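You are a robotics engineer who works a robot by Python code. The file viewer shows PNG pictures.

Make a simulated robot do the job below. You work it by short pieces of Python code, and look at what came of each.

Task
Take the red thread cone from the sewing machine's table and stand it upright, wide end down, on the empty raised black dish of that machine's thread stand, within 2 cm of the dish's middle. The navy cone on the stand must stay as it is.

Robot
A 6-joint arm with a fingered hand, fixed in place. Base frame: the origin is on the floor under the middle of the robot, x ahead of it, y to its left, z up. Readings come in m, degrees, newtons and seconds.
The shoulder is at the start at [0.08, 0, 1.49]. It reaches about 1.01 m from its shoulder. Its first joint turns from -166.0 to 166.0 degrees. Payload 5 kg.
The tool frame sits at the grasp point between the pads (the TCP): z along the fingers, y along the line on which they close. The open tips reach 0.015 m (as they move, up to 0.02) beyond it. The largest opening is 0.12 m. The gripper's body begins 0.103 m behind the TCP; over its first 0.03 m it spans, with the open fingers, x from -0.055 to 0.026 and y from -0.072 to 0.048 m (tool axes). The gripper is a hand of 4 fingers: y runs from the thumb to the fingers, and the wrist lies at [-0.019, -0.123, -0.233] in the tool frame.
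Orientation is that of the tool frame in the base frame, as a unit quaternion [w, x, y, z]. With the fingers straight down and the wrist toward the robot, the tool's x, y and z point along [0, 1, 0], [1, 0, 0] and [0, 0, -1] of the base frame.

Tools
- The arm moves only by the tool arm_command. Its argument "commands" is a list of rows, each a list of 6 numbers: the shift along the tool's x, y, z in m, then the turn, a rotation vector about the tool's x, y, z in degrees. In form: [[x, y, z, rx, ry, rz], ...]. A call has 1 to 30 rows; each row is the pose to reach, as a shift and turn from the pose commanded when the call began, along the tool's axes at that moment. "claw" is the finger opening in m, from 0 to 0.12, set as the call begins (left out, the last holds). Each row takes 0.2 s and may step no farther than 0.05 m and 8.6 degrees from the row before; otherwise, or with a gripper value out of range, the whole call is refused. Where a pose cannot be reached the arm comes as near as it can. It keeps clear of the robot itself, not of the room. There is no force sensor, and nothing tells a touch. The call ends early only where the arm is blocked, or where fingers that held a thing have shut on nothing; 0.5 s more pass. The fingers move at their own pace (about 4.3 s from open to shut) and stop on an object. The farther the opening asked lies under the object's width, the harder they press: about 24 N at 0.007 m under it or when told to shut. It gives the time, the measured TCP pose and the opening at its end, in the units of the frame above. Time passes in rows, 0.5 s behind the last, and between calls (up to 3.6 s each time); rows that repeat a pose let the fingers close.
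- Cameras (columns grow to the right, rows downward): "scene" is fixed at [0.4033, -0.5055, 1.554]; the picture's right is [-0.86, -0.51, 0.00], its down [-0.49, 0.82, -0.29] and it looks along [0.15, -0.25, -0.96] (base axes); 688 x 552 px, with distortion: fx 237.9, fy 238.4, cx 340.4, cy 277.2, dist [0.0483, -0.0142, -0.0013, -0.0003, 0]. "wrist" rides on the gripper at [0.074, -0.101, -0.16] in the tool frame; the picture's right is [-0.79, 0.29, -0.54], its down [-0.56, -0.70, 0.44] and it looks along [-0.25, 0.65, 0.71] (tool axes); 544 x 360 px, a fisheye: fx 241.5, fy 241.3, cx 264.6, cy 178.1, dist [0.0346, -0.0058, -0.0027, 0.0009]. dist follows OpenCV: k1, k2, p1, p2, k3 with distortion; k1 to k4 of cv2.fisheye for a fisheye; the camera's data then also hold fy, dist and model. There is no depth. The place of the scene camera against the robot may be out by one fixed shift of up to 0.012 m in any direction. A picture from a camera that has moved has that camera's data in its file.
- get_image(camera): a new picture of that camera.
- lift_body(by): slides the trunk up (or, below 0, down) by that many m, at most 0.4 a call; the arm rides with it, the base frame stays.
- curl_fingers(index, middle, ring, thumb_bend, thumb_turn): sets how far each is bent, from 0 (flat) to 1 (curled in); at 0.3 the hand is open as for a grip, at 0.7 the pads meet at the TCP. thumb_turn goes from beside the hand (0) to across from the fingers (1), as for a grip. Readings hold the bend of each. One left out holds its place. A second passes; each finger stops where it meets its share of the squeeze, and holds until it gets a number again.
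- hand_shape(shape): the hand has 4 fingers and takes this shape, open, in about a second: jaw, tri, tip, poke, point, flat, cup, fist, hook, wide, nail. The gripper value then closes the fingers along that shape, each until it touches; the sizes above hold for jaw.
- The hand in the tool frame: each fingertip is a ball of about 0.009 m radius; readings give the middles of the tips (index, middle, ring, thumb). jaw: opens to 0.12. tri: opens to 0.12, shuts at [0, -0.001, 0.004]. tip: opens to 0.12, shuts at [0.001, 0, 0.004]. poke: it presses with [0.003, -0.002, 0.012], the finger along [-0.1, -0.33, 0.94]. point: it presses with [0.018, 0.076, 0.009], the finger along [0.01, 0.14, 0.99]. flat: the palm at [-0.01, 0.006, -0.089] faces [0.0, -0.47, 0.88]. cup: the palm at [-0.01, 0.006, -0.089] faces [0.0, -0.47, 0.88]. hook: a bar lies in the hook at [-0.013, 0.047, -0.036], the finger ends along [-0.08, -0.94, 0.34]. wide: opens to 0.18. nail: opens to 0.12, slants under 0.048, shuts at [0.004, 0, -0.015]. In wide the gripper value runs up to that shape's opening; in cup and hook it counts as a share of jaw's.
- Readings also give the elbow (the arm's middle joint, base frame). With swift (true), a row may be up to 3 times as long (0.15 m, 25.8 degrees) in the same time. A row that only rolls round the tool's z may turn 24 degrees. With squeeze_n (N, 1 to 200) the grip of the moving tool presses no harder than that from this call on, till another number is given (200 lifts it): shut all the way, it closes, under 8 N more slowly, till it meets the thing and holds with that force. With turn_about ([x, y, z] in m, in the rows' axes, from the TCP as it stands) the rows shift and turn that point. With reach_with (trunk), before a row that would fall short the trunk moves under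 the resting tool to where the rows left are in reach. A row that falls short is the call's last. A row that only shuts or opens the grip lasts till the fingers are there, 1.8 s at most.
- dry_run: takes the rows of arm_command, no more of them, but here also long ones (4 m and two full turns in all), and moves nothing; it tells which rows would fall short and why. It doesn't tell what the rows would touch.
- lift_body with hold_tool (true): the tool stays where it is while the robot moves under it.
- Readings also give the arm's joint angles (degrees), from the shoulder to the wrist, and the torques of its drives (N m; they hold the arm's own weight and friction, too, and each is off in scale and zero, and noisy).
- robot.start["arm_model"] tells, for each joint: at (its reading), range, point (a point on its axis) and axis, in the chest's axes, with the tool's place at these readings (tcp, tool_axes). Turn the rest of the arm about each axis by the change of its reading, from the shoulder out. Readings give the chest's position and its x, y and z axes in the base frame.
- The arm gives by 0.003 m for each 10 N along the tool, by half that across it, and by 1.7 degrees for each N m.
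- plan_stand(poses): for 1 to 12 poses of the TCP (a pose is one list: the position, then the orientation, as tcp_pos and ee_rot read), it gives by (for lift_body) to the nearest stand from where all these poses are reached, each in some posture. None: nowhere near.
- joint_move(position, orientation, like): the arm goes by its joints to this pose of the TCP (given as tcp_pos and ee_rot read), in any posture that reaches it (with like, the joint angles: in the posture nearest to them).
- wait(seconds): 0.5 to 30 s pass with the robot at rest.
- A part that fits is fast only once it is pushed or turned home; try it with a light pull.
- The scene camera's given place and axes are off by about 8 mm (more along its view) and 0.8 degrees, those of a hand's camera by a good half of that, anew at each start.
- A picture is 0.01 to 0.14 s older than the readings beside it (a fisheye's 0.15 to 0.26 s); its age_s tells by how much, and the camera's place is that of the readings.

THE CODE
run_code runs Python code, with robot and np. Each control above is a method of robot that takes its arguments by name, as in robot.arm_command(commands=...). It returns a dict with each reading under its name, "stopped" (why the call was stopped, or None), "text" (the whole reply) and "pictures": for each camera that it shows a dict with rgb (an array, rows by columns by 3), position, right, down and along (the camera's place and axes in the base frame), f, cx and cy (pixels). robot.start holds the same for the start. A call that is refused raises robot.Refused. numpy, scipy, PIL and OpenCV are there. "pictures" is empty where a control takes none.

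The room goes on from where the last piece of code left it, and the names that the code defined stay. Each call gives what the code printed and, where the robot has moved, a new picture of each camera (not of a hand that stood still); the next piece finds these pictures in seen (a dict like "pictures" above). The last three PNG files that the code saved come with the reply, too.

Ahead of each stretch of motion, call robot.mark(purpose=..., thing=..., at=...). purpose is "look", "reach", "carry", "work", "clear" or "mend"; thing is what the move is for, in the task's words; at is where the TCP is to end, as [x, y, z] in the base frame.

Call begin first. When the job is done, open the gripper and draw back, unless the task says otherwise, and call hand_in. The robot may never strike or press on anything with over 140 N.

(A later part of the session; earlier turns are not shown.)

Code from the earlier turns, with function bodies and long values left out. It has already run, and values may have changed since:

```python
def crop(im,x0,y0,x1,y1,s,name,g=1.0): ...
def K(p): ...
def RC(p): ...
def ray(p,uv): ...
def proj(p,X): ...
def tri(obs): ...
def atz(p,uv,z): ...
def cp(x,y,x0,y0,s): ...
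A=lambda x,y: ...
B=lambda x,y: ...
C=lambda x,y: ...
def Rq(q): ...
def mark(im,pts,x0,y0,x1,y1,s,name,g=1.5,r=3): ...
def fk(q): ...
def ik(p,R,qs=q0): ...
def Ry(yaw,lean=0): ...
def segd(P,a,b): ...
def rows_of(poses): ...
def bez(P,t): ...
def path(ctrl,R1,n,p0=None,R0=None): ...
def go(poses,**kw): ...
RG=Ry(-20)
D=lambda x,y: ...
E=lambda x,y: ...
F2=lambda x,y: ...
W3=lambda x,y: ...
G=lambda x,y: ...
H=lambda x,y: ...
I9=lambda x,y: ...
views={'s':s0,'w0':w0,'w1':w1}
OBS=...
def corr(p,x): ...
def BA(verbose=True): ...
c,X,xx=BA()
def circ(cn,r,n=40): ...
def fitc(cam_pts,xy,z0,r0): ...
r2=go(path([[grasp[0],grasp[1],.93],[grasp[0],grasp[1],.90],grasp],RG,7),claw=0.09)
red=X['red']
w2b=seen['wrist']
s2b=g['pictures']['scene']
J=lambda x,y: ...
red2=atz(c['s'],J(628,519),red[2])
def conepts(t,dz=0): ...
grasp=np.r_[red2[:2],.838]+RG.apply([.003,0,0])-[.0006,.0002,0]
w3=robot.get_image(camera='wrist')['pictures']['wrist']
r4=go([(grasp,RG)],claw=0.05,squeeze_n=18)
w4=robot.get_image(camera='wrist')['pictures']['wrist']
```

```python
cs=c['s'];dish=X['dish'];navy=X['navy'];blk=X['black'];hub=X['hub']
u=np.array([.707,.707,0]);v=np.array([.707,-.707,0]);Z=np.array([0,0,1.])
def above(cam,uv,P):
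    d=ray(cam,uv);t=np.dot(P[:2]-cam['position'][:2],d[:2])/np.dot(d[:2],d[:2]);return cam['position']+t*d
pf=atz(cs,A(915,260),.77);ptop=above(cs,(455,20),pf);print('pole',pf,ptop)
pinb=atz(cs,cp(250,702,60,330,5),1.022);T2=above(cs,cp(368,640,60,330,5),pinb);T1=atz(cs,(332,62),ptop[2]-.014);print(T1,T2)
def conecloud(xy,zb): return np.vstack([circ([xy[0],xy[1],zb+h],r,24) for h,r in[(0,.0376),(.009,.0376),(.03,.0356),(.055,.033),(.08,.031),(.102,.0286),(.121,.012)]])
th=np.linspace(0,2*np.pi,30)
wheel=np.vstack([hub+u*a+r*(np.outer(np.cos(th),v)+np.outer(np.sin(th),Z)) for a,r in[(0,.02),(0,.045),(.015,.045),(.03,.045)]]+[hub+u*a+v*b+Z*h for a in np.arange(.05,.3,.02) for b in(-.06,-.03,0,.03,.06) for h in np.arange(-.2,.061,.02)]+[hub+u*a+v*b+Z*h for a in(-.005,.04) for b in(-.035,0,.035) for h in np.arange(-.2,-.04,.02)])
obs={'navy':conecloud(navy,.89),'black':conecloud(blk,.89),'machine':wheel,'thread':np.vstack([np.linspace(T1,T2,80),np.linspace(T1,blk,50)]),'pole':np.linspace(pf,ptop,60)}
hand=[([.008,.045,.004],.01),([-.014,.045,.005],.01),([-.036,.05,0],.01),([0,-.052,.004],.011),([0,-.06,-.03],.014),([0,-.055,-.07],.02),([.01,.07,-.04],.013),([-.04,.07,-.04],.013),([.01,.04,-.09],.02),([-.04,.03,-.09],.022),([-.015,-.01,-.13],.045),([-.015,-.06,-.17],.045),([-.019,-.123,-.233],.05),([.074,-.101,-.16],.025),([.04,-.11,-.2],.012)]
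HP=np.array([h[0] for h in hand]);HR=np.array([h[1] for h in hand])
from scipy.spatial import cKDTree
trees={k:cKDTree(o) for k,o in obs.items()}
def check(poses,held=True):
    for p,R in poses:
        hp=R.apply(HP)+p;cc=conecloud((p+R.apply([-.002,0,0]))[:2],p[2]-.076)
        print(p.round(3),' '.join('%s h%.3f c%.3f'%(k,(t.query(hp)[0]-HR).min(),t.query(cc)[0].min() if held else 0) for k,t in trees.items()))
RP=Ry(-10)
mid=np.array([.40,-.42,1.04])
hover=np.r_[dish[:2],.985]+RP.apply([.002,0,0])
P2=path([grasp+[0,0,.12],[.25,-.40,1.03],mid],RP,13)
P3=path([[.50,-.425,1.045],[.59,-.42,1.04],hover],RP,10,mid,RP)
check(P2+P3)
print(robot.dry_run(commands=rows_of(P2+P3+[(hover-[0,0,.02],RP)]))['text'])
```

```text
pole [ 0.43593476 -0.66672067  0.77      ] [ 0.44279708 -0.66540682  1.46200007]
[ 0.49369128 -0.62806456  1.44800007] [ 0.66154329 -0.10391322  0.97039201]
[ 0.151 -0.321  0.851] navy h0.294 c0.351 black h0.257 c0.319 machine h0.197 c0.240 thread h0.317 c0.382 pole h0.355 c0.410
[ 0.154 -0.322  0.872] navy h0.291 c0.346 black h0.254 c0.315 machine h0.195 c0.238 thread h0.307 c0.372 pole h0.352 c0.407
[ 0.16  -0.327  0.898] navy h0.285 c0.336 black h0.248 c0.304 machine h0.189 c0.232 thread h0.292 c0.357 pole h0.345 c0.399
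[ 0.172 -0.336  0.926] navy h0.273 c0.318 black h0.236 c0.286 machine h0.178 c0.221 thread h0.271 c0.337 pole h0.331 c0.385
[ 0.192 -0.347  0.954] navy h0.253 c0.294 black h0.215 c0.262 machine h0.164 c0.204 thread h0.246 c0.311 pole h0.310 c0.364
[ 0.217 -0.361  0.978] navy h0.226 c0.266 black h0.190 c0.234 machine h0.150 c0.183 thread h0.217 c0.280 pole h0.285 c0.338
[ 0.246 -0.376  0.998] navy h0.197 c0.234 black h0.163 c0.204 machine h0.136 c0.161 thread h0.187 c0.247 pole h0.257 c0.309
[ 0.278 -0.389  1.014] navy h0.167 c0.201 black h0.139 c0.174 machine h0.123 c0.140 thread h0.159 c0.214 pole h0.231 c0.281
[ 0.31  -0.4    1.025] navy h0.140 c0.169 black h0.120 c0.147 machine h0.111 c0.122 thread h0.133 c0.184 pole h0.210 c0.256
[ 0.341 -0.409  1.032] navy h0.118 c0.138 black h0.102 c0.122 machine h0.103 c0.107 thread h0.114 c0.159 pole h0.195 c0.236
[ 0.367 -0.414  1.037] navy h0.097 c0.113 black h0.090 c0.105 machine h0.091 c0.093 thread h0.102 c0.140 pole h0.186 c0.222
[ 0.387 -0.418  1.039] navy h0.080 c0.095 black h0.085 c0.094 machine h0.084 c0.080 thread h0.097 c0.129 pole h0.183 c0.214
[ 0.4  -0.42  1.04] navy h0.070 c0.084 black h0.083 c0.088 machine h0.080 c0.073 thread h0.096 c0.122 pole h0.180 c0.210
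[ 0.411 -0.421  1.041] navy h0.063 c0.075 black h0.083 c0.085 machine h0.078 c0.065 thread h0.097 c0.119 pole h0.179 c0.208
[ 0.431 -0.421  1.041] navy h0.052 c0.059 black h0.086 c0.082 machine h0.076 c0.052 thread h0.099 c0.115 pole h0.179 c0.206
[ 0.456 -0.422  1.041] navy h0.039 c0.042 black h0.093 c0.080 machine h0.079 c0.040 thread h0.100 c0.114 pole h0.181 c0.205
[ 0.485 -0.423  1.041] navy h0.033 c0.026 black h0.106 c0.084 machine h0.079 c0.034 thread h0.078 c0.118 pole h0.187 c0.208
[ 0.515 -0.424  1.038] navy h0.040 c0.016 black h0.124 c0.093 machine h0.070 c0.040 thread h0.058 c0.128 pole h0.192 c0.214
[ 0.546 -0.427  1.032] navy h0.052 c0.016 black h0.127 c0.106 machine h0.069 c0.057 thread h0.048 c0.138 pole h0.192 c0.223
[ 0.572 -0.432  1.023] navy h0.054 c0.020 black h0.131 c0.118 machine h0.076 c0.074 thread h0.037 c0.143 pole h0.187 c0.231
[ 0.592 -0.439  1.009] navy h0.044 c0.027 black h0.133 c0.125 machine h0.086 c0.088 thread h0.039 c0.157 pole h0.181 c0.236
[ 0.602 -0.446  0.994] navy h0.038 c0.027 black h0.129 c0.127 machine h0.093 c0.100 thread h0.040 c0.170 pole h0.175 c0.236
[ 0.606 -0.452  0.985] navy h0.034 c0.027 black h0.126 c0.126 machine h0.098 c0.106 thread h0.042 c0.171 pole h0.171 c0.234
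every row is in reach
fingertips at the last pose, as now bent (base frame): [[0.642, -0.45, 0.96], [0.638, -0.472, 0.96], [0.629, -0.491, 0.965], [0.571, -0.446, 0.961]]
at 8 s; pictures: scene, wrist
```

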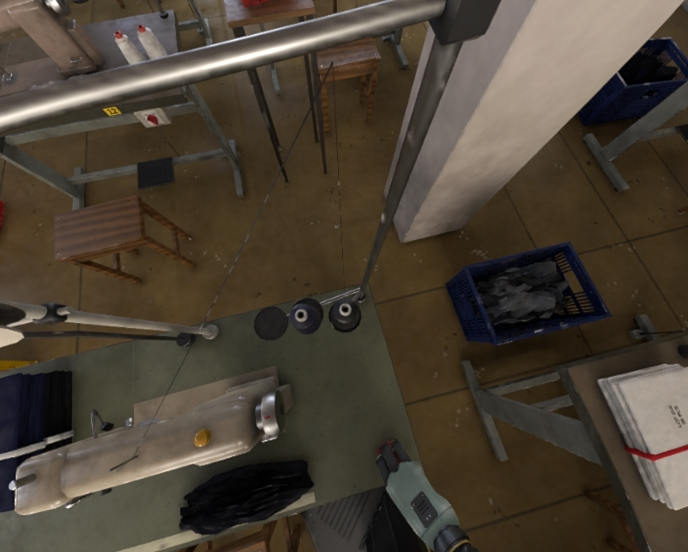

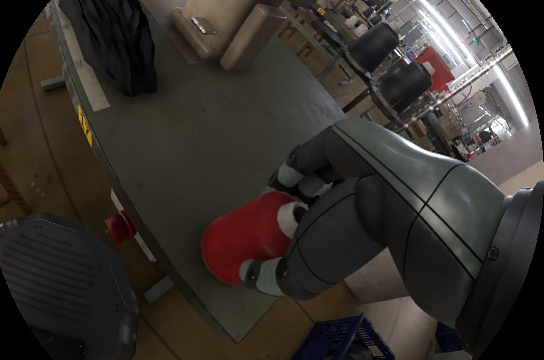

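```python
pinb=atz(cs,cp(388,632,60,330,5),1.022);T2=above(cs,cp(283,708,60,330,5),pinb);print(pinb,T2)
obs['thread']=np.vstack([np.linspace(T1,T2,80),np.linspace(T1,blk,50)]);trees['thread']=cKDTree(obs['thread'])
RP=Ry(-5)
mid=np.array([.39,-.42,1.04])
hover=np.r_[dish[:2],.985]+RP.apply([.002,0,0])
P2=path([grasp+[0,0,.12],[.25,-.40,1.03],mid],RP,13)
P3=path([[.50,-.425,1.045],[.57,-.385,1.03],[.605,-.42,1.0],hover],RP,11,mid,RP)
check(P2[-3:]+P3)
```

```text
[ 0.63465039 -0.14471024  1.022     ] [ 0.62983863 -0.14175728  1.06652936]
[ 0.358 -0.414  1.036] navy h0.103 c0.121 black h0.095 c0.109 machine h0.093 c0.099 thread h0.108 c0.144 pole h0.192 c0.225
[ 0.378 -0.418  1.039] navy h0.086 c0.103 black h0.089 c0.098 machine h0.085 c0.087 thread h0.102 c0.132 pole h0.186 c0.216
[ 0.39 -0.42  1.04] navy h0.076 c0.092 black h0.086 c0.092 machine h0.081 c0.080 thread h0.101 c0.126 pole h0.183 c0.212
[ 0.401 -0.42   1.04 ] navy h0.069 c0.083 black h0.086 c0.088 machine h0.077 c0.073 thread h0.102 c0.122 pole h0.182 c0.210
[ 0.419 -0.42   1.041] navy h0.058 c0.069 black h0.088 c0.084 machine h0.073 c0.059 thread h0.102 c0.118 pole h0.181 c0.207
[ 0.442 -0.419  1.041] navy h0.048 c0.052 black h0.095 c0.082 machine h0.070 c0.044 thread h0.103 c0.117 pole h0.185 c0.208
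[ 0.47  -0.417  1.039] navy h0.041 c0.038 black h0.107 c0.087 machine h0.074 c0.030 thread h0.098 c0.121 pole h0.191 c0.212
[ 0.499 -0.413  1.036] navy h0.045 c0.029 black h0.125 c0.097 machine h0.068 c0.025 thread h0.080 c0.132 pole h0.198 c0.221
[ 0.529 -0.41   1.031] navy h0.054 c0.029 black h0.134 c0.110 machine h0.056 c0.034 thread h0.067 c0.147 pole h0.200 c0.232
[ 0.557 -0.41   1.022] navy h0.068 c0.033 black h0.140 c0.125 machine h0.056 c0.049 thread h0.054 c0.161 pole h0.197 c0.243
[ 0.582 -0.416  1.011] navy h0.061 c0.038 black h0.143 c0.134 machine h0.068 c0.063 thread h0.051 c0.172 pole h0.192 c0.249
[ 0.597 -0.429  0.999] navy h0.049 c0.036 black h0.138 c0.135 machine h0.080 c0.082 thread h0.046 c0.178 pole h0.182 c0.247
[ 0.604 -0.442  0.99 ] navy h0.039 c0.032 black h0.129 c0.131 machine h0.094 c0.097 thread h0.050 c0.175 pole h0.169 c0.241
[ 0.606 -0.452  0.985] navy h0.029 c0.027 black h0.121 c0.126 machine h0.102 c0.106 thread h0.055 c0.171 pole h0.160 c0.234
at 8 s; pictures: none, as the robot has not moved
```

```python
robot.mark(purpose="carry",thing="red thread cone",at=[.606,-.452,.966])
r5=go(P2,claw=0.046)
w5=robot.get_image(camera='wrist')['pictures']['wrist'];s5=robot.get_image(camera='scene')['pictures']['scene']
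inhand=Rq(r4['ee_rot']).inv().apply(conepts(red2)-r4['tcp_pos'])
def held(r): return Rq(r['ee_rot']).apply(inhand)+r['tcp_pos']
mark(w5['rgb'],proj(corr(w5,xx[6:12]),np.vstack([held(r5),circ(dish,.046),navy,blk,hub])),100,60,400,360,4,'a.png',r=2)
mark(s5['rgb'],proj(cs,np.vstack([held(r5),circ(dish,.046),navy,blk])),230,270,420,450,6,'b.png',r=2)
```

```text
time_s: 11.4
tcp_pos: [0.3903, -0.4217, 1.0383]
ee_rot: [0.0, 0.738, 0.674, 0.0]
width: 0.0499
shape: jaw
bend: [0.53, 0.53, 0.58, 0.55, 1.0]
fingertips: [[0.008, 0.0348, 0.0053], [-0.0144, 0.0348, 0.0054], [-0.0354, 0.028, 0.0004], [0.0003, -0.0365, 0.0032]]
joint angles: [66.5, 18.2, 0.0, 105.6, 32.7, -101.7, -48.2]
joint torques: [1.22, 14.49, 0.29, 10.54, 1.19, 1.11, 0.17]
elbow: [0.1467, -0.1507, 1.1155]
joints allow a turn about the tool's z of: [120.0, -30.0]
trunk travel left (down, up): [-0.769, 0.071]
chest position: [-0.0002, 0.001, 1.4885]
chest axes: [[1.0, 0.0, 0.0], [0.0, 1.0, 0.0002], [0.0, -0.0002, 1.0]]
at 11 s; pictures: scene, wrist, a.png, b.png
```

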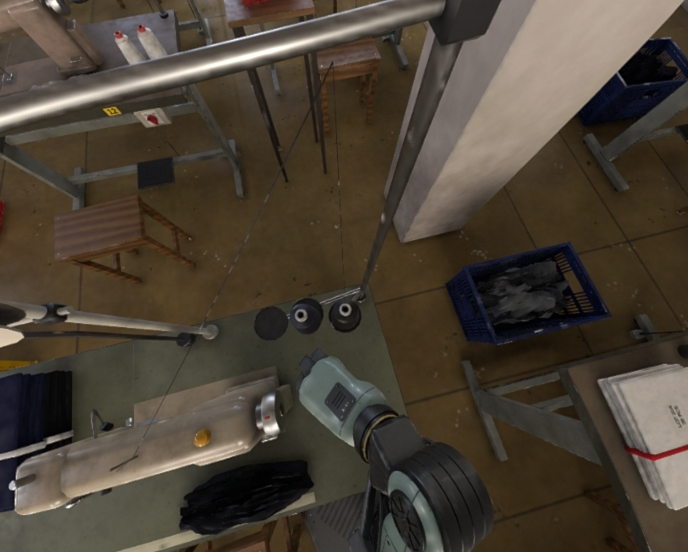

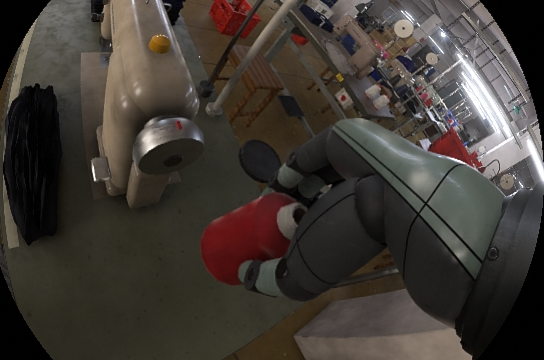

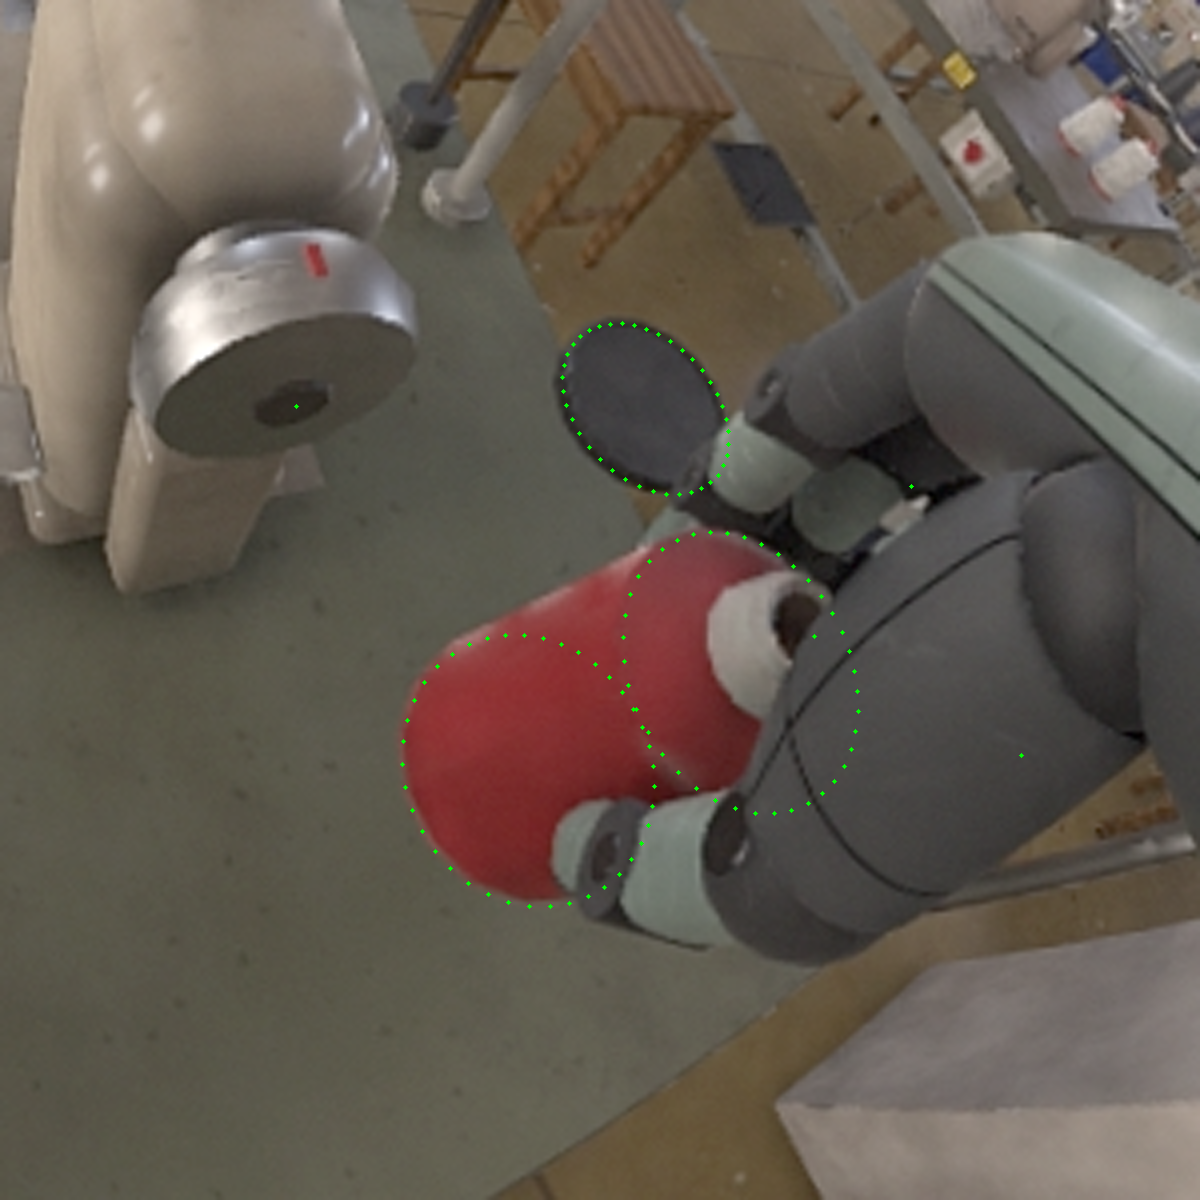

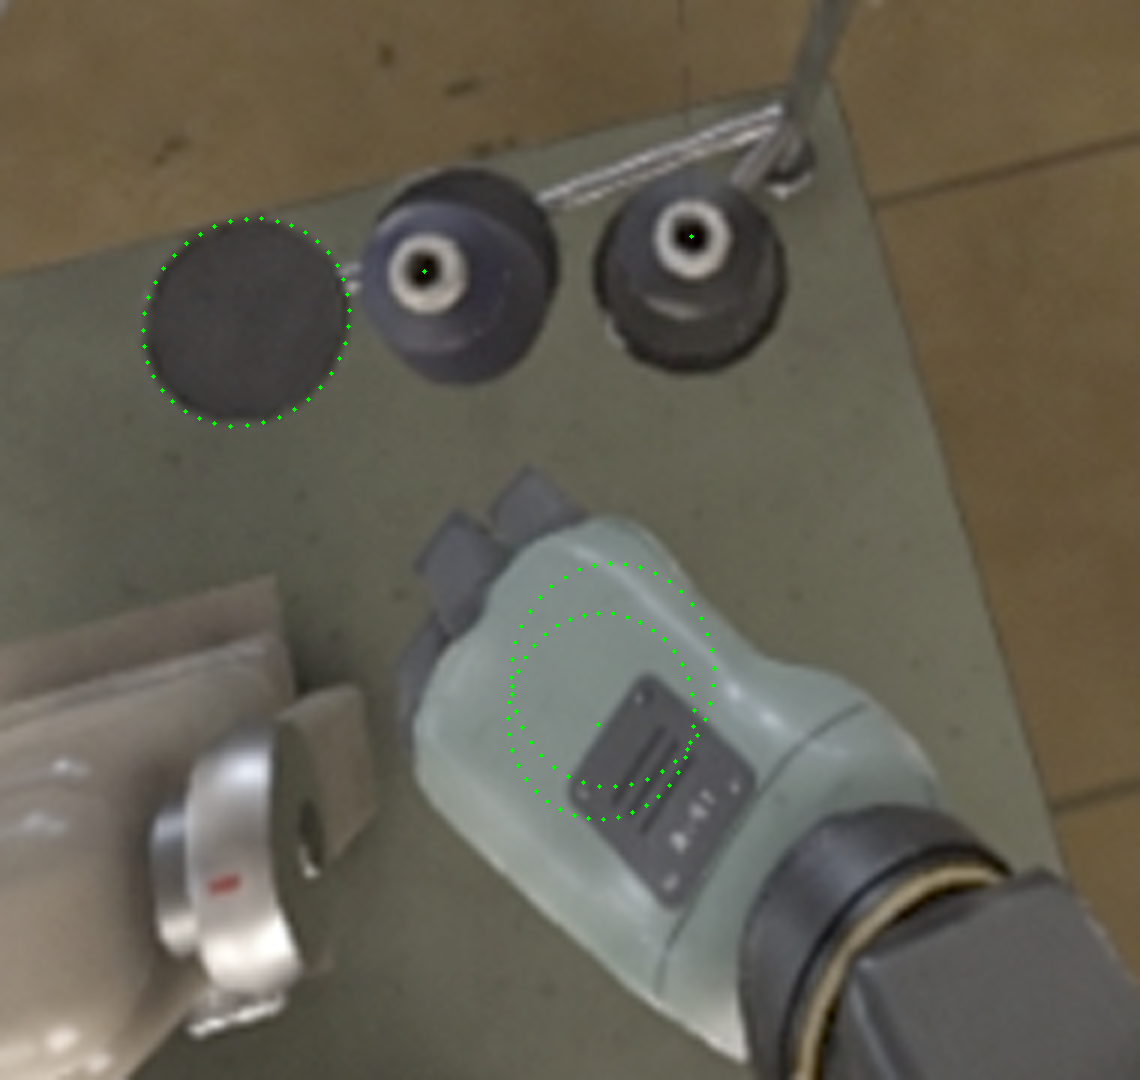

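```python
off=np.array([0,.001,.001])
P3b=[(p+off,R) for p,R in P3]
place=np.array([hover[0],hover[1]+.001,.9672])
P3b+=[(np.r_[place[:2],z],RP) for z in(.977,.971,place[2])]
robot.mark(purpose="carry",thing="red thread cone",at=place.round(4).tolist())
r6=go(P3b)
w6=robot.get_image(camera='wrist')['pictures']['wrist'];s6=robot.get_image(camera='scene')['pictures']['scene']
mark(w6['rgb'],proj(corr(w6,xx[6:12]),np.vstack([held(r6),circ(dish,.046),navy,blk,hub])),150,130,380,360,5,'a.png',r=2)
mark(s6['rgb'],proj(cs,np.vstack([circ(dish,.046),navy,blk])),230,270,420,450,6,'b.png',r=2)
```

```text
time_s: 14.6
tcp_pos: [0.6071, -0.4516, 0.9667]
ee_rot: [0.003, 0.738, 0.675, 0.001]
width: 0.0499
shape: jaw
bend: [0.53, 0.54, 0.58, 0.55, 1.0]
fingertips: [[0.008, 0.0348, 0.0053], [-0.0144, 0.0348, 0.0054], [-0.0354, 0.028, 0.0004], [0.0, -0.0376, 0.0033]]
joint angles: [48.8, 35.7, 0.0, 63.9, 26.0, -72.6, -45.6]
joint torques: [1.01, 17.4, -0.32, 10.4, 0.39, 0.97, 0.22]
elbow: [0.258, -0.2026, 1.1816]
joints allow a turn about the tool's z of: [120.0, -30.0]
trunk travel left (down, up): [-0.769, 0.071]
chest position: [-0.0007, 0.0015, 1.4886]
chest axes: [[1.0, 0.0, 0.0004], [0.0, 1.0, -0.0002], [-0.0004, 0.0002, 1.0]]
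at 15 s; pictures: scene, wrist, a.png, b.png
```

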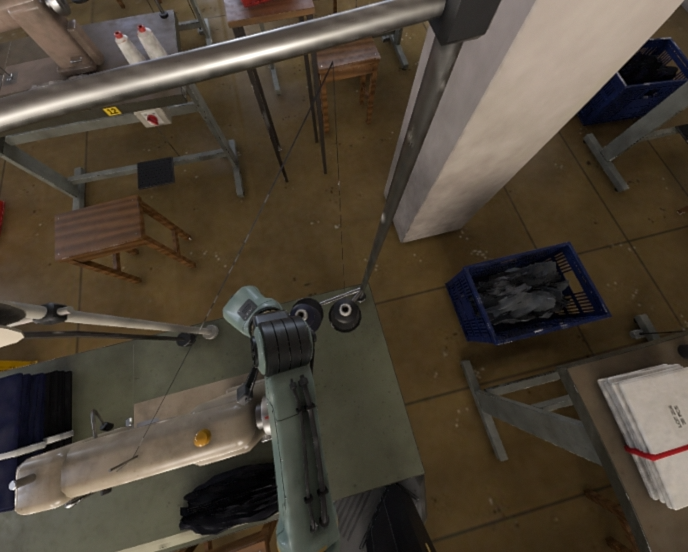

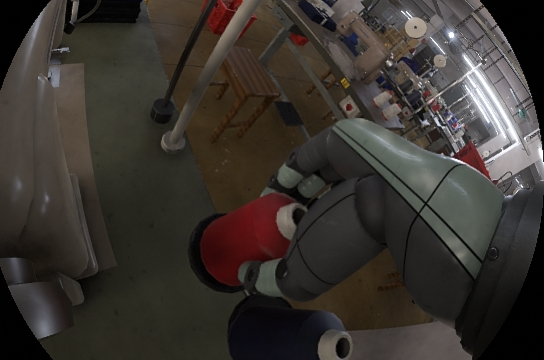

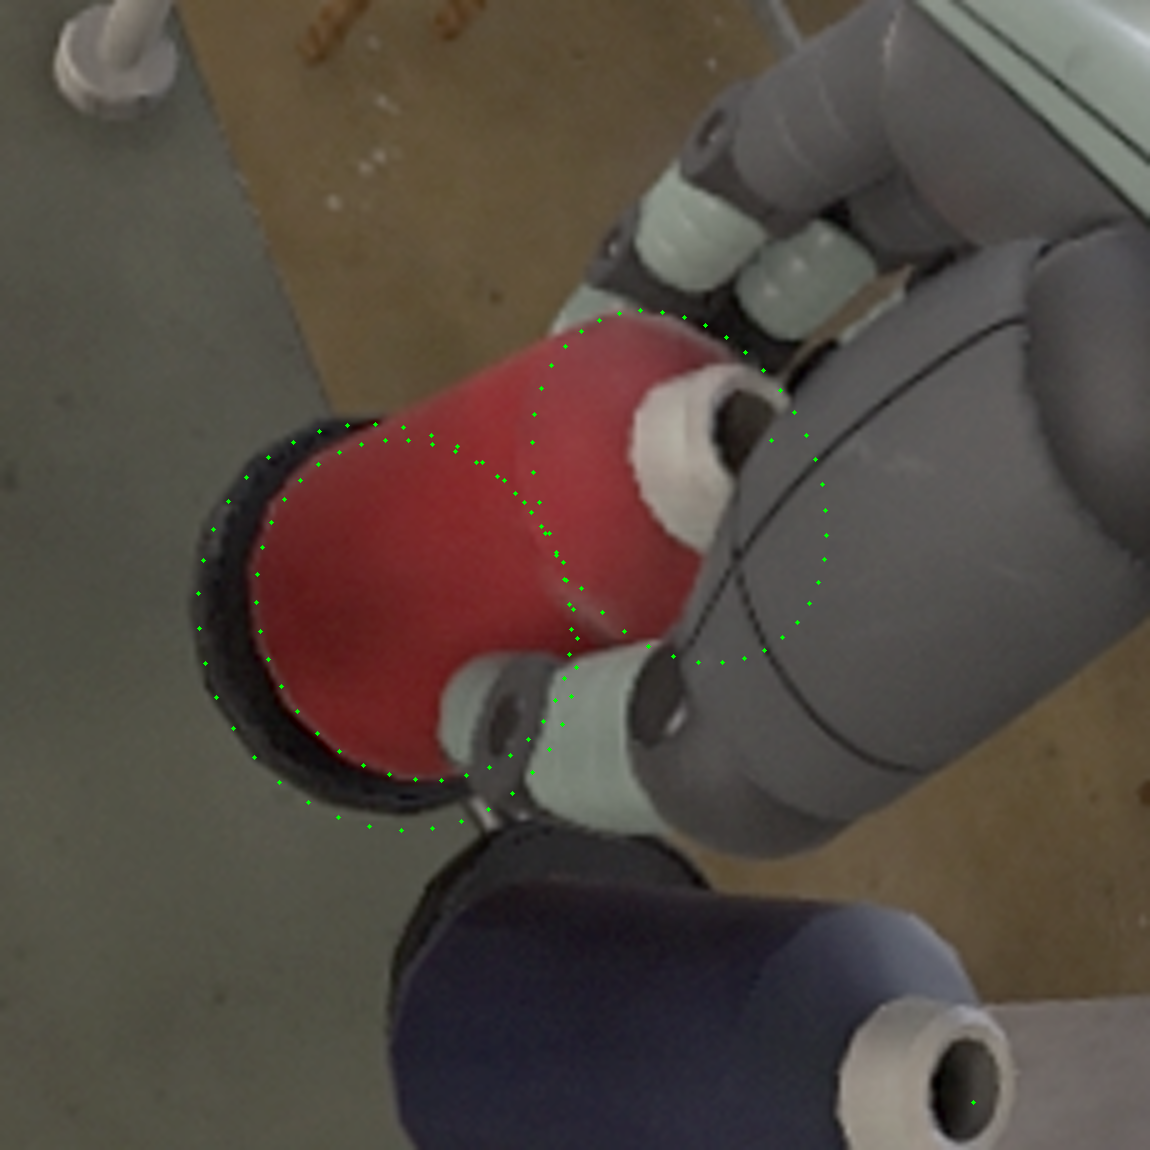

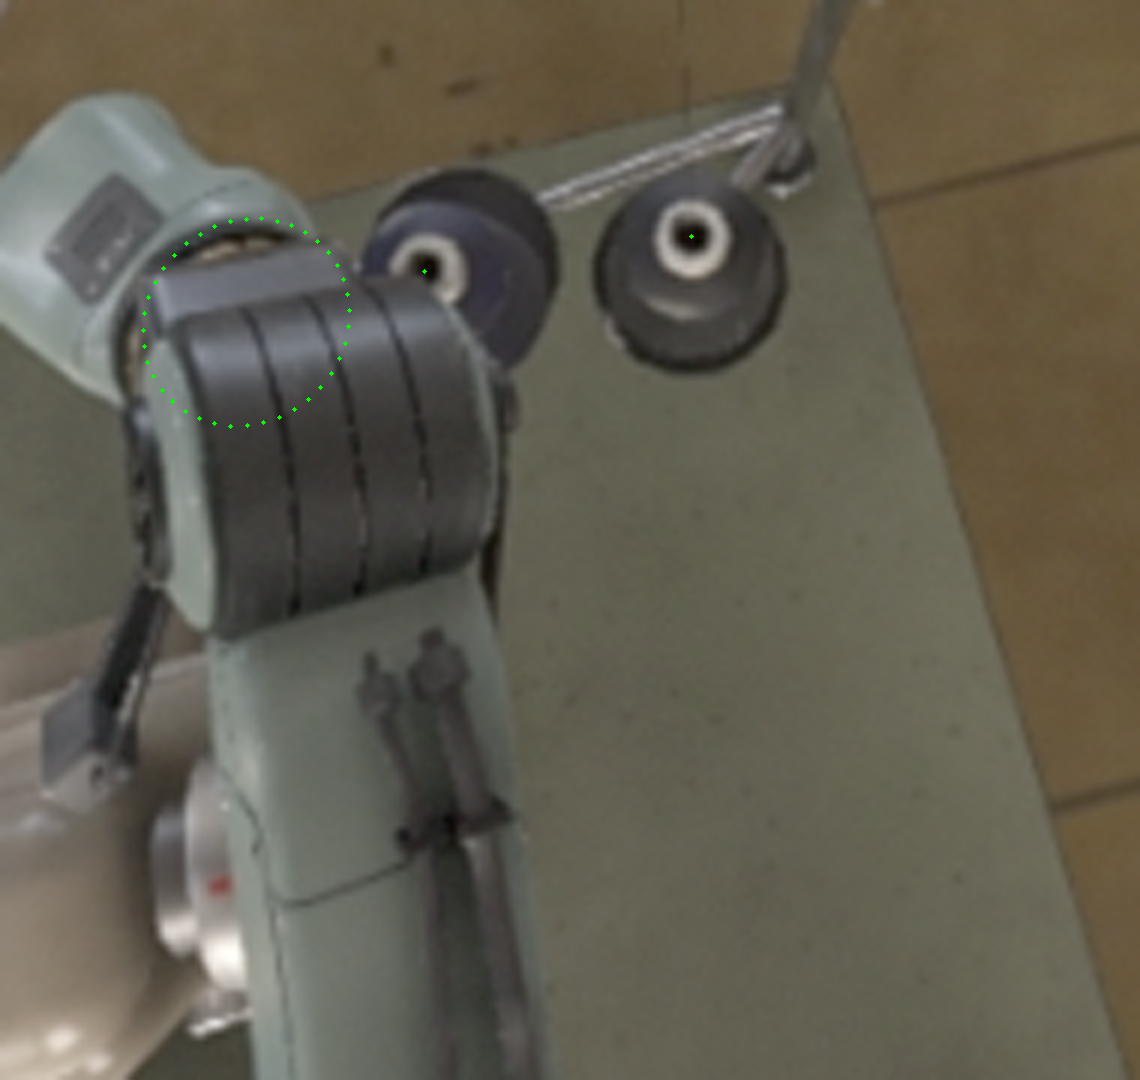

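```python
views.update(w5=w5,w6=w6,w2=w2b)
M5=lambda x,y:cp(x,y,100,60,4);M6=lambda x,y:cp(x,y,150,130,5)
OBS['navy']['w6']=M6(965,1090)
OBS['mark']['w5']=M5(316,260);OBS['hub']['w5']=M5(292,403);OBS['12']['w5']=M5(959,70);OBS['knob']['w5']=M5(973,153);OBS['dish']['w5']=M5(645,402);OBS['plate']['w5']=M5(325,487)
OBS['hub']['w2']=W3(1049,46);OBS['near corner']['w2']=W3(851,1074);OBS['plate2']['w2']=W3(656,254);OBS['dish']['w2']=W3(1048,151)
c2,X2,x2=BA()
tz=np.mean([X2[n][2] for n in('far corner','near corner','plate','plate2','plate3')])
print('gap',(r6['tcp_pos'][2]-r4['tcp_pos'][2])-(X2['dish'][2]-tz),(r6['tcp_pos'][2]-r4['tcp_pos'][2])-(X2['navy'][2]-X2['red'][2]))
trees['red']=cKDTree(conecloud(dish,.89))
out=np.array([.40,-.42,1.09])
P4=path([place+[0,0,.065]],RP,4)
P4=[(place+[0,0,z],RP) for z in(.012,.035,.058)]+[(np.array(p),RP) for p in([.598,-.45,1.042],[.575,-.447,1.052],[.542,-.442,1.06],[.503,-.436,1.068],[.463,-.43,1.076],[.425,-.424,1.083],[.395,-.42,1.088],[.38,-.418,1.09])]
check(P4,False)
```

```text
scene [-0.0099  0.0058  0.005 ] [-0.39 -0.22 -0.06] wrist [-0.0011 -0.0043 -0.0016] [-0.08 -0.31 -0.27] 11.83153902048662
navy [ 0.5247 -0.509   1.0105] {'s': [-0.0, -0.0], 'w0': [0.0, -0.2], 'w1': [-0.1, 0.2], 'w6': [0.0, 0.0]}
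black [ 0.4453 -0.5716  1.0107] {'s': [0.0, -0.1], 'w0': [-0.0, -0.0]}
far corner [ 0.4399 -0.722   0.7617] {'s': [-0.3, 0.0], 'w0': [0.0, 0.2]}
near corner [ 0.0518 -0.3353  0.7611] {'s': [-0.2, 0.2], 'w1': [0.4, -0.3], 'w2': [-0.1, 0.2]}
dish [ 0.6069 -0.4524  0.8891] {'s': [-0.1, 0.0], 'w1': [-0.1, 0.3], 'w5': [0.1, 0.0], 'w2': [0.0, -0.2]}
yellow [ 0.55   -0.2252  1.0293] {'s': [0.0, 0.2], 'w0': [0.2, 0.1]}
mark [ 0.4684 -0.309   1.0104] {'s': [0.1, -0.1], 'w0': [-0.4, -0.1], 'w1': [-0.2, -0.0], 'w5': [0.2, -0.0]}
hub [ 0.456  -0.3211  0.9661] {'w0': [0.1, 0.1], 'w1': [-0.0, -0.1], 'w5': [-0.1, -0.1], 'w2': [0.1, 0.1]}
red [ 0.1712 -0.2658  0.8824] {'s': [-0.1, 0.0], 'w1': [0.0, 0.0]}
plate [ 0.557  -0.3463  0.7615] {'s': [-0.0, -0.1], 'w0': [-0.2, 0.0], 'w5': [0.0, 0.0]}
plate2 [ 0.4317 -0.2183  0.761 ] {'w0': [-0.1, 0.0], 'w1': [0.1, 0.1], 'w2': [-0.0, -0.1]}
plate3 [ 0.8484 -0.056   0.762 ] {'s': [0.1, -0.3], 'w1': [-0.5, -0.1]}
12 [ 1.7421 -0.826   0.7398] {'s': [-0.1, 0.2], 'w0': [0.6, -0.1], 'w1': [-0.1, -0.1], 'w5': [0.0, 0.3]}
knob [ 1.6514 -0.9092  0.6823] {'s': [-0.1, 0.1], 'w0': [0.1, 0.1], 'w1': [0.0, -0.3], 'w5': [-0.0, 0.2]}
w0 [-0.5  0. ]
w0 [ 0.1 -0.6]
w0 [0.  0.4]
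w0 [ 0.2 -1.6]
s [1.  0.4]
s [2.2 0.1]
s [0.6 0.1]
gap 0.0007681010369401386 0.00022133454740691505
[ 0.606 -0.451  0.979] navy h0.029 c0.000 black h0.121 c0.000 machine h0.096 c0.000 thread h0.058 c0.000 pole h0.161 c0.000 red h0.006 c0.000
[ 0.606 -0.451  1.002] navy h0.032 c0.000 black h0.126 c0.000 machine h0.103 c0.000 thread h0.043 c0.000 pole h0.161 c0.000 red h0.009 c0.000
[ 0.606 -0.451  1.025] navy h0.040 c0.000 black h0.130 c0.000 machine h0.106 c0.000 thread h0.030 c0.000 pole h0.161 c0.000 red h0.023 c0.000
[ 0.598 -0.45   1.042] navy h0.050 c0.000 black h0.131 c0.000 machine h0.106 c0.000 thread h0.028 c0.000 pole h0.160 c0.000 red h0.027 c0.000
[ 0.575 -0.447  1.052] navy h0.056 c0.000 black h0.124 c0.000 machine h0.105 c0.000 thread h0.037 c0.000 pole h0.161 c0.000 red h0.026 c0.000
[ 0.542 -0.442  1.06 ] navy h0.067 c0.000 black h0.119 c0.000 machine h0.099 c0.000 thread h0.050 c0.000 pole h0.167 c0.000 red h0.035 c0.000
[ 0.503 -0.436  1.068] navy h0.055 c0.000 black h0.122 c0.000 machine h0.100 c0.000 thread h0.064 c0.000 pole h0.175 c0.000 red h0.060 c0.000
[ 0.463 -0.43   1.076] navy h0.062 c0.000 black h0.115 c0.000 machine h0.100 c0.000 thread h0.085 c0.000 pole h0.177 c0.000 red h0.096 c0.000
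[ 0.425 -0.424  1.083] navy h0.082 c0.000 black h0.113 c0.000 machine h0.100 c0.000 thread h0.104 c0.000 pole h0.178 c0.000 red h0.129 c0.000
[ 0.395 -0.42   1.088] navy h0.104 c0.000 black h0.116 c0.000 machine h0.105 c0.000 thread h0.107 c0.000 pole h0.182 c0.000 red h0.156 c0.000
[ 0.38  -0.418  1.09 ] navy h0.116 c0.000 black h0.120 c0.000 machine h0.109 c0.000 thread h0.110 c0.000 pole h0.186 c0.000 red h0.169 c0.000
at 15 s; pictures: none, as the robot has not moved
```

```python
robot.mark(purpose="clear",thing="red thread cone",at=[.38,-.418,1.09])
r7=go([(place,RP)],claw=0.09)
w7=robot.get_image(camera='wrist')['pictures']['wrist']
d2=X2['dish']
mark(w7['rgb'],proj(corr(w7,x2[6:12]),np.vstack([conepts(d2,d2[2]-.7623),X2['navy']])),150,130,380,360,5,'a.png',r=2)
```

```text
time_s: 16.2
tcp_pos: [0.6083, -0.4509, 0.9668]
ee_rot: [0.001, 0.738, 0.675, 0.001]
width: 0.0907
shape: jaw
bend: [0.4, 0.4, 0.4, 0.4, 0.99]
fingertips: [[0.0077, 0.0537, 0.0048], [-0.0139, 0.0538, 0.0057], [-0.0342, 0.0534, 0.0], [-0.0003, -0.0551, 0.004]]
joint angles: [48.8, 35.6, 0.0, 63.8, 25.9, -72.5, -45.6]
joint torques: [1.01, 18.82, 0.1, 11.13, 0.91, 1.09, 0.03]
elbow: [0.258, -0.2026, 1.1816]
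joints allow a turn about the tool's z of: [120.0, -30.0]
trunk travel left (down, up): [-0.769, 0.071]
chest position: [-0.0001, 0.001, 1.4885]
chest axes: [[1.0, 0.0, -0.0001], [0.0, 1.0, 0.0002], [0.0001, -0.0002, 1.0]]
at 16 s; pictures: scene, wrist, a.png
```

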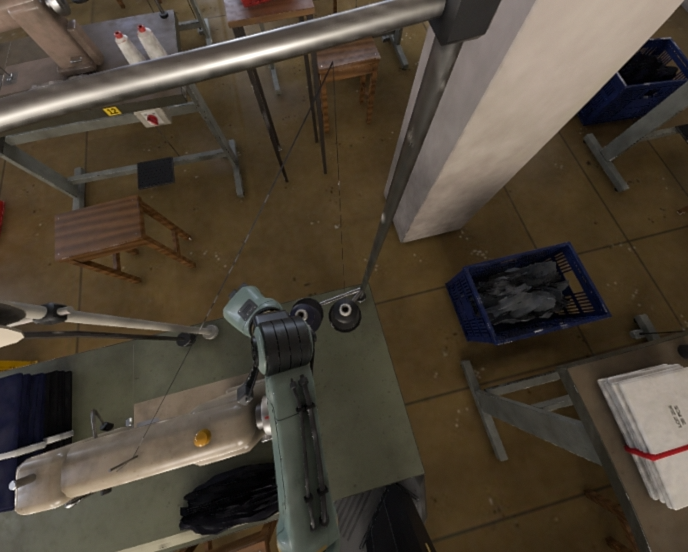

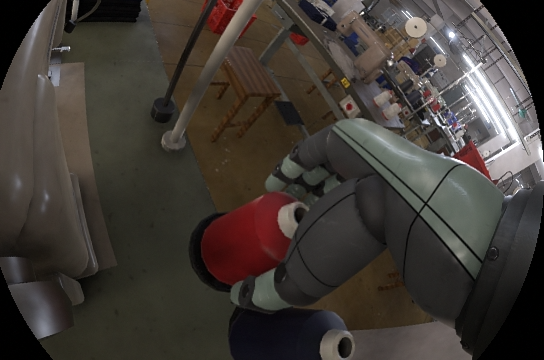

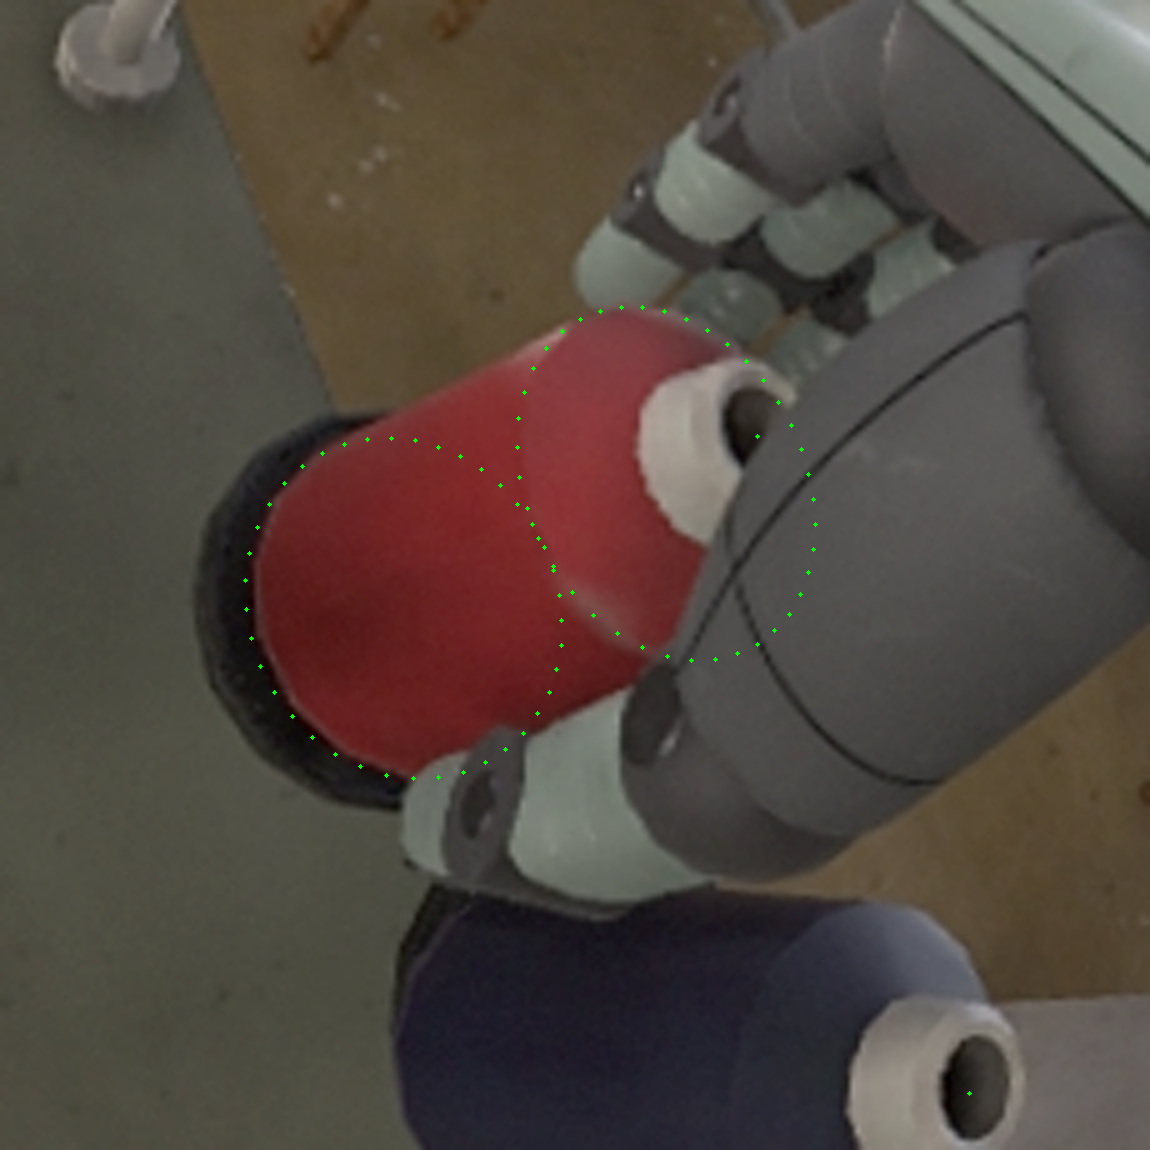

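```python
r8=go(P4)
w8=robot.get_image(camera='wrist')['pictures']['wrist'];s8=robot.get_image(camera='scene')['pictures']['scene']
top=np.r_[d2[:2],X2['navy'][2]]
mark(w8['rgb'],proj(corr(w8,x2[6:12]),np.vstack([top,X2['navy']])),180,90,360,250,6,'a.png',r=2)
mark(s8['rgb'],proj(c2['s'],np.vstack([top,circ(d2,.046),X2['navy'],X2['black']])),230,260,400,370,7,'b.png',r=2)
```

```text
time_s: 18.9
tcp_pos: [0.3803, -0.4187, 1.0897]
ee_rot: [0.003, 0.738, 0.675, 0.001]
width: 0.091
shape: jaw
bend: [0.4, 0.4, 0.4, 0.4, 0.99]
fingertips: [[0.0077, 0.0537, 0.0048], [-0.0139, 0.0538, 0.0057], [-0.0346, 0.0557, -0.0001], [-0.0003, -0.0551, 0.004]]
joint angles: [67.7, 21.0, 0.0, 110.9, 34.6, -108.8, -44.4]
joint torques: [0.6, 14.19, 0.67, 9.26, 0.7, 1.04, 0.18]
elbow: [0.1498, -0.1685, 1.1229]
joints allow a turn about the tool's z of: [110.0, -10.0]
trunk travel left (down, up): [-0.769, 0.071]
chest position: [-0.0002, 0.0011, 1.4885]
chest axes: [[1.0, 0.0001, 0.0], [-0.0001, 1.0, 0.0001], [0.0, -0.0001, 1.0]]
at 19 s; pictures: scene, wrist, a.png, b.png
```

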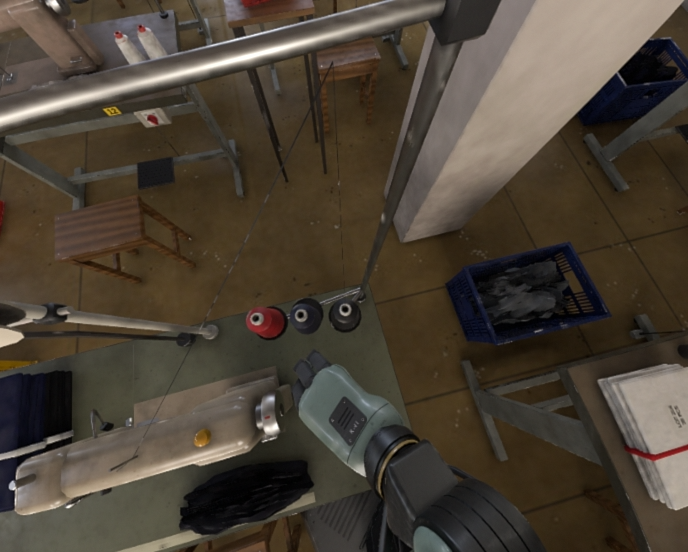

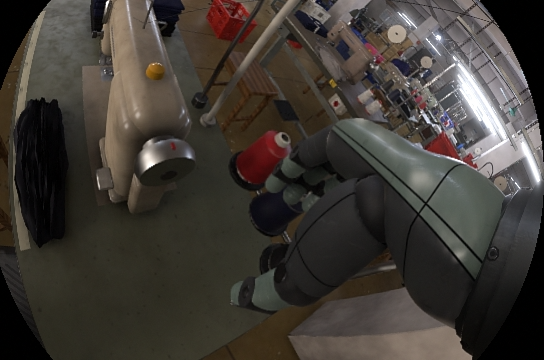

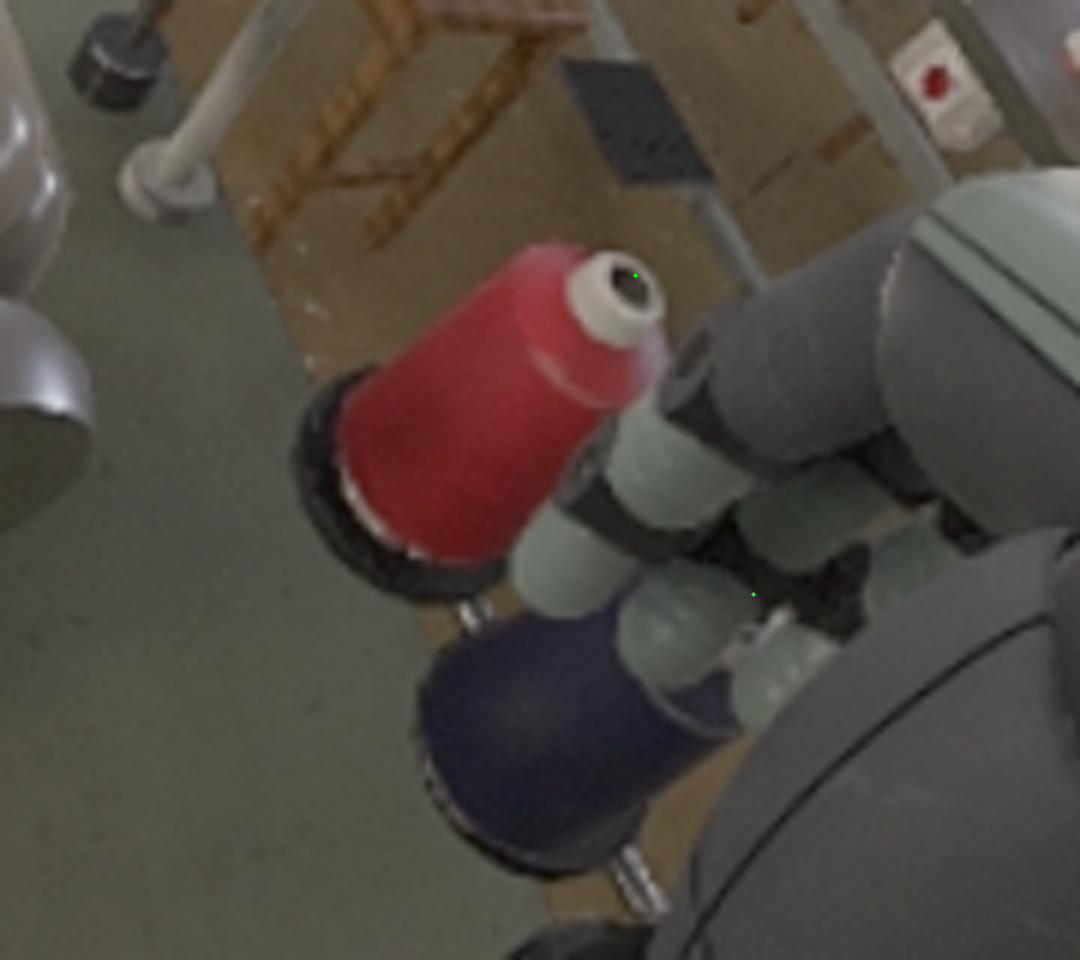

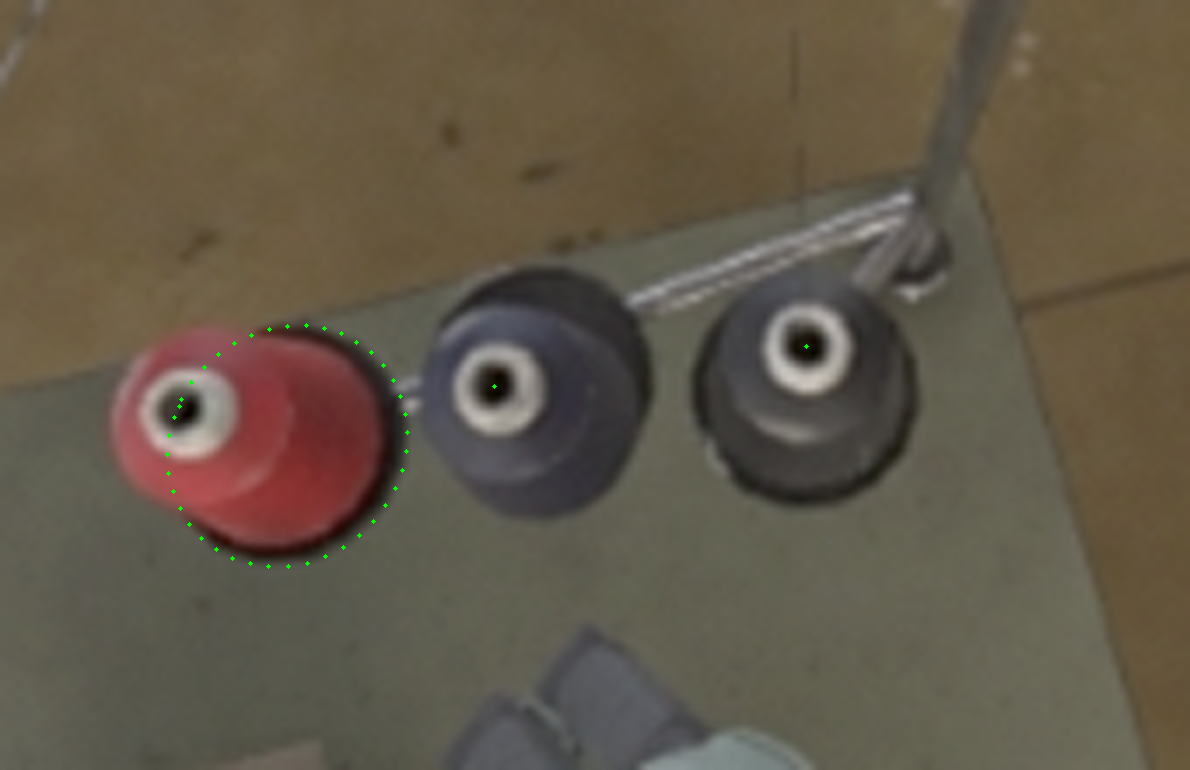

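Request:
hand_in()

```text
Handed in.
```

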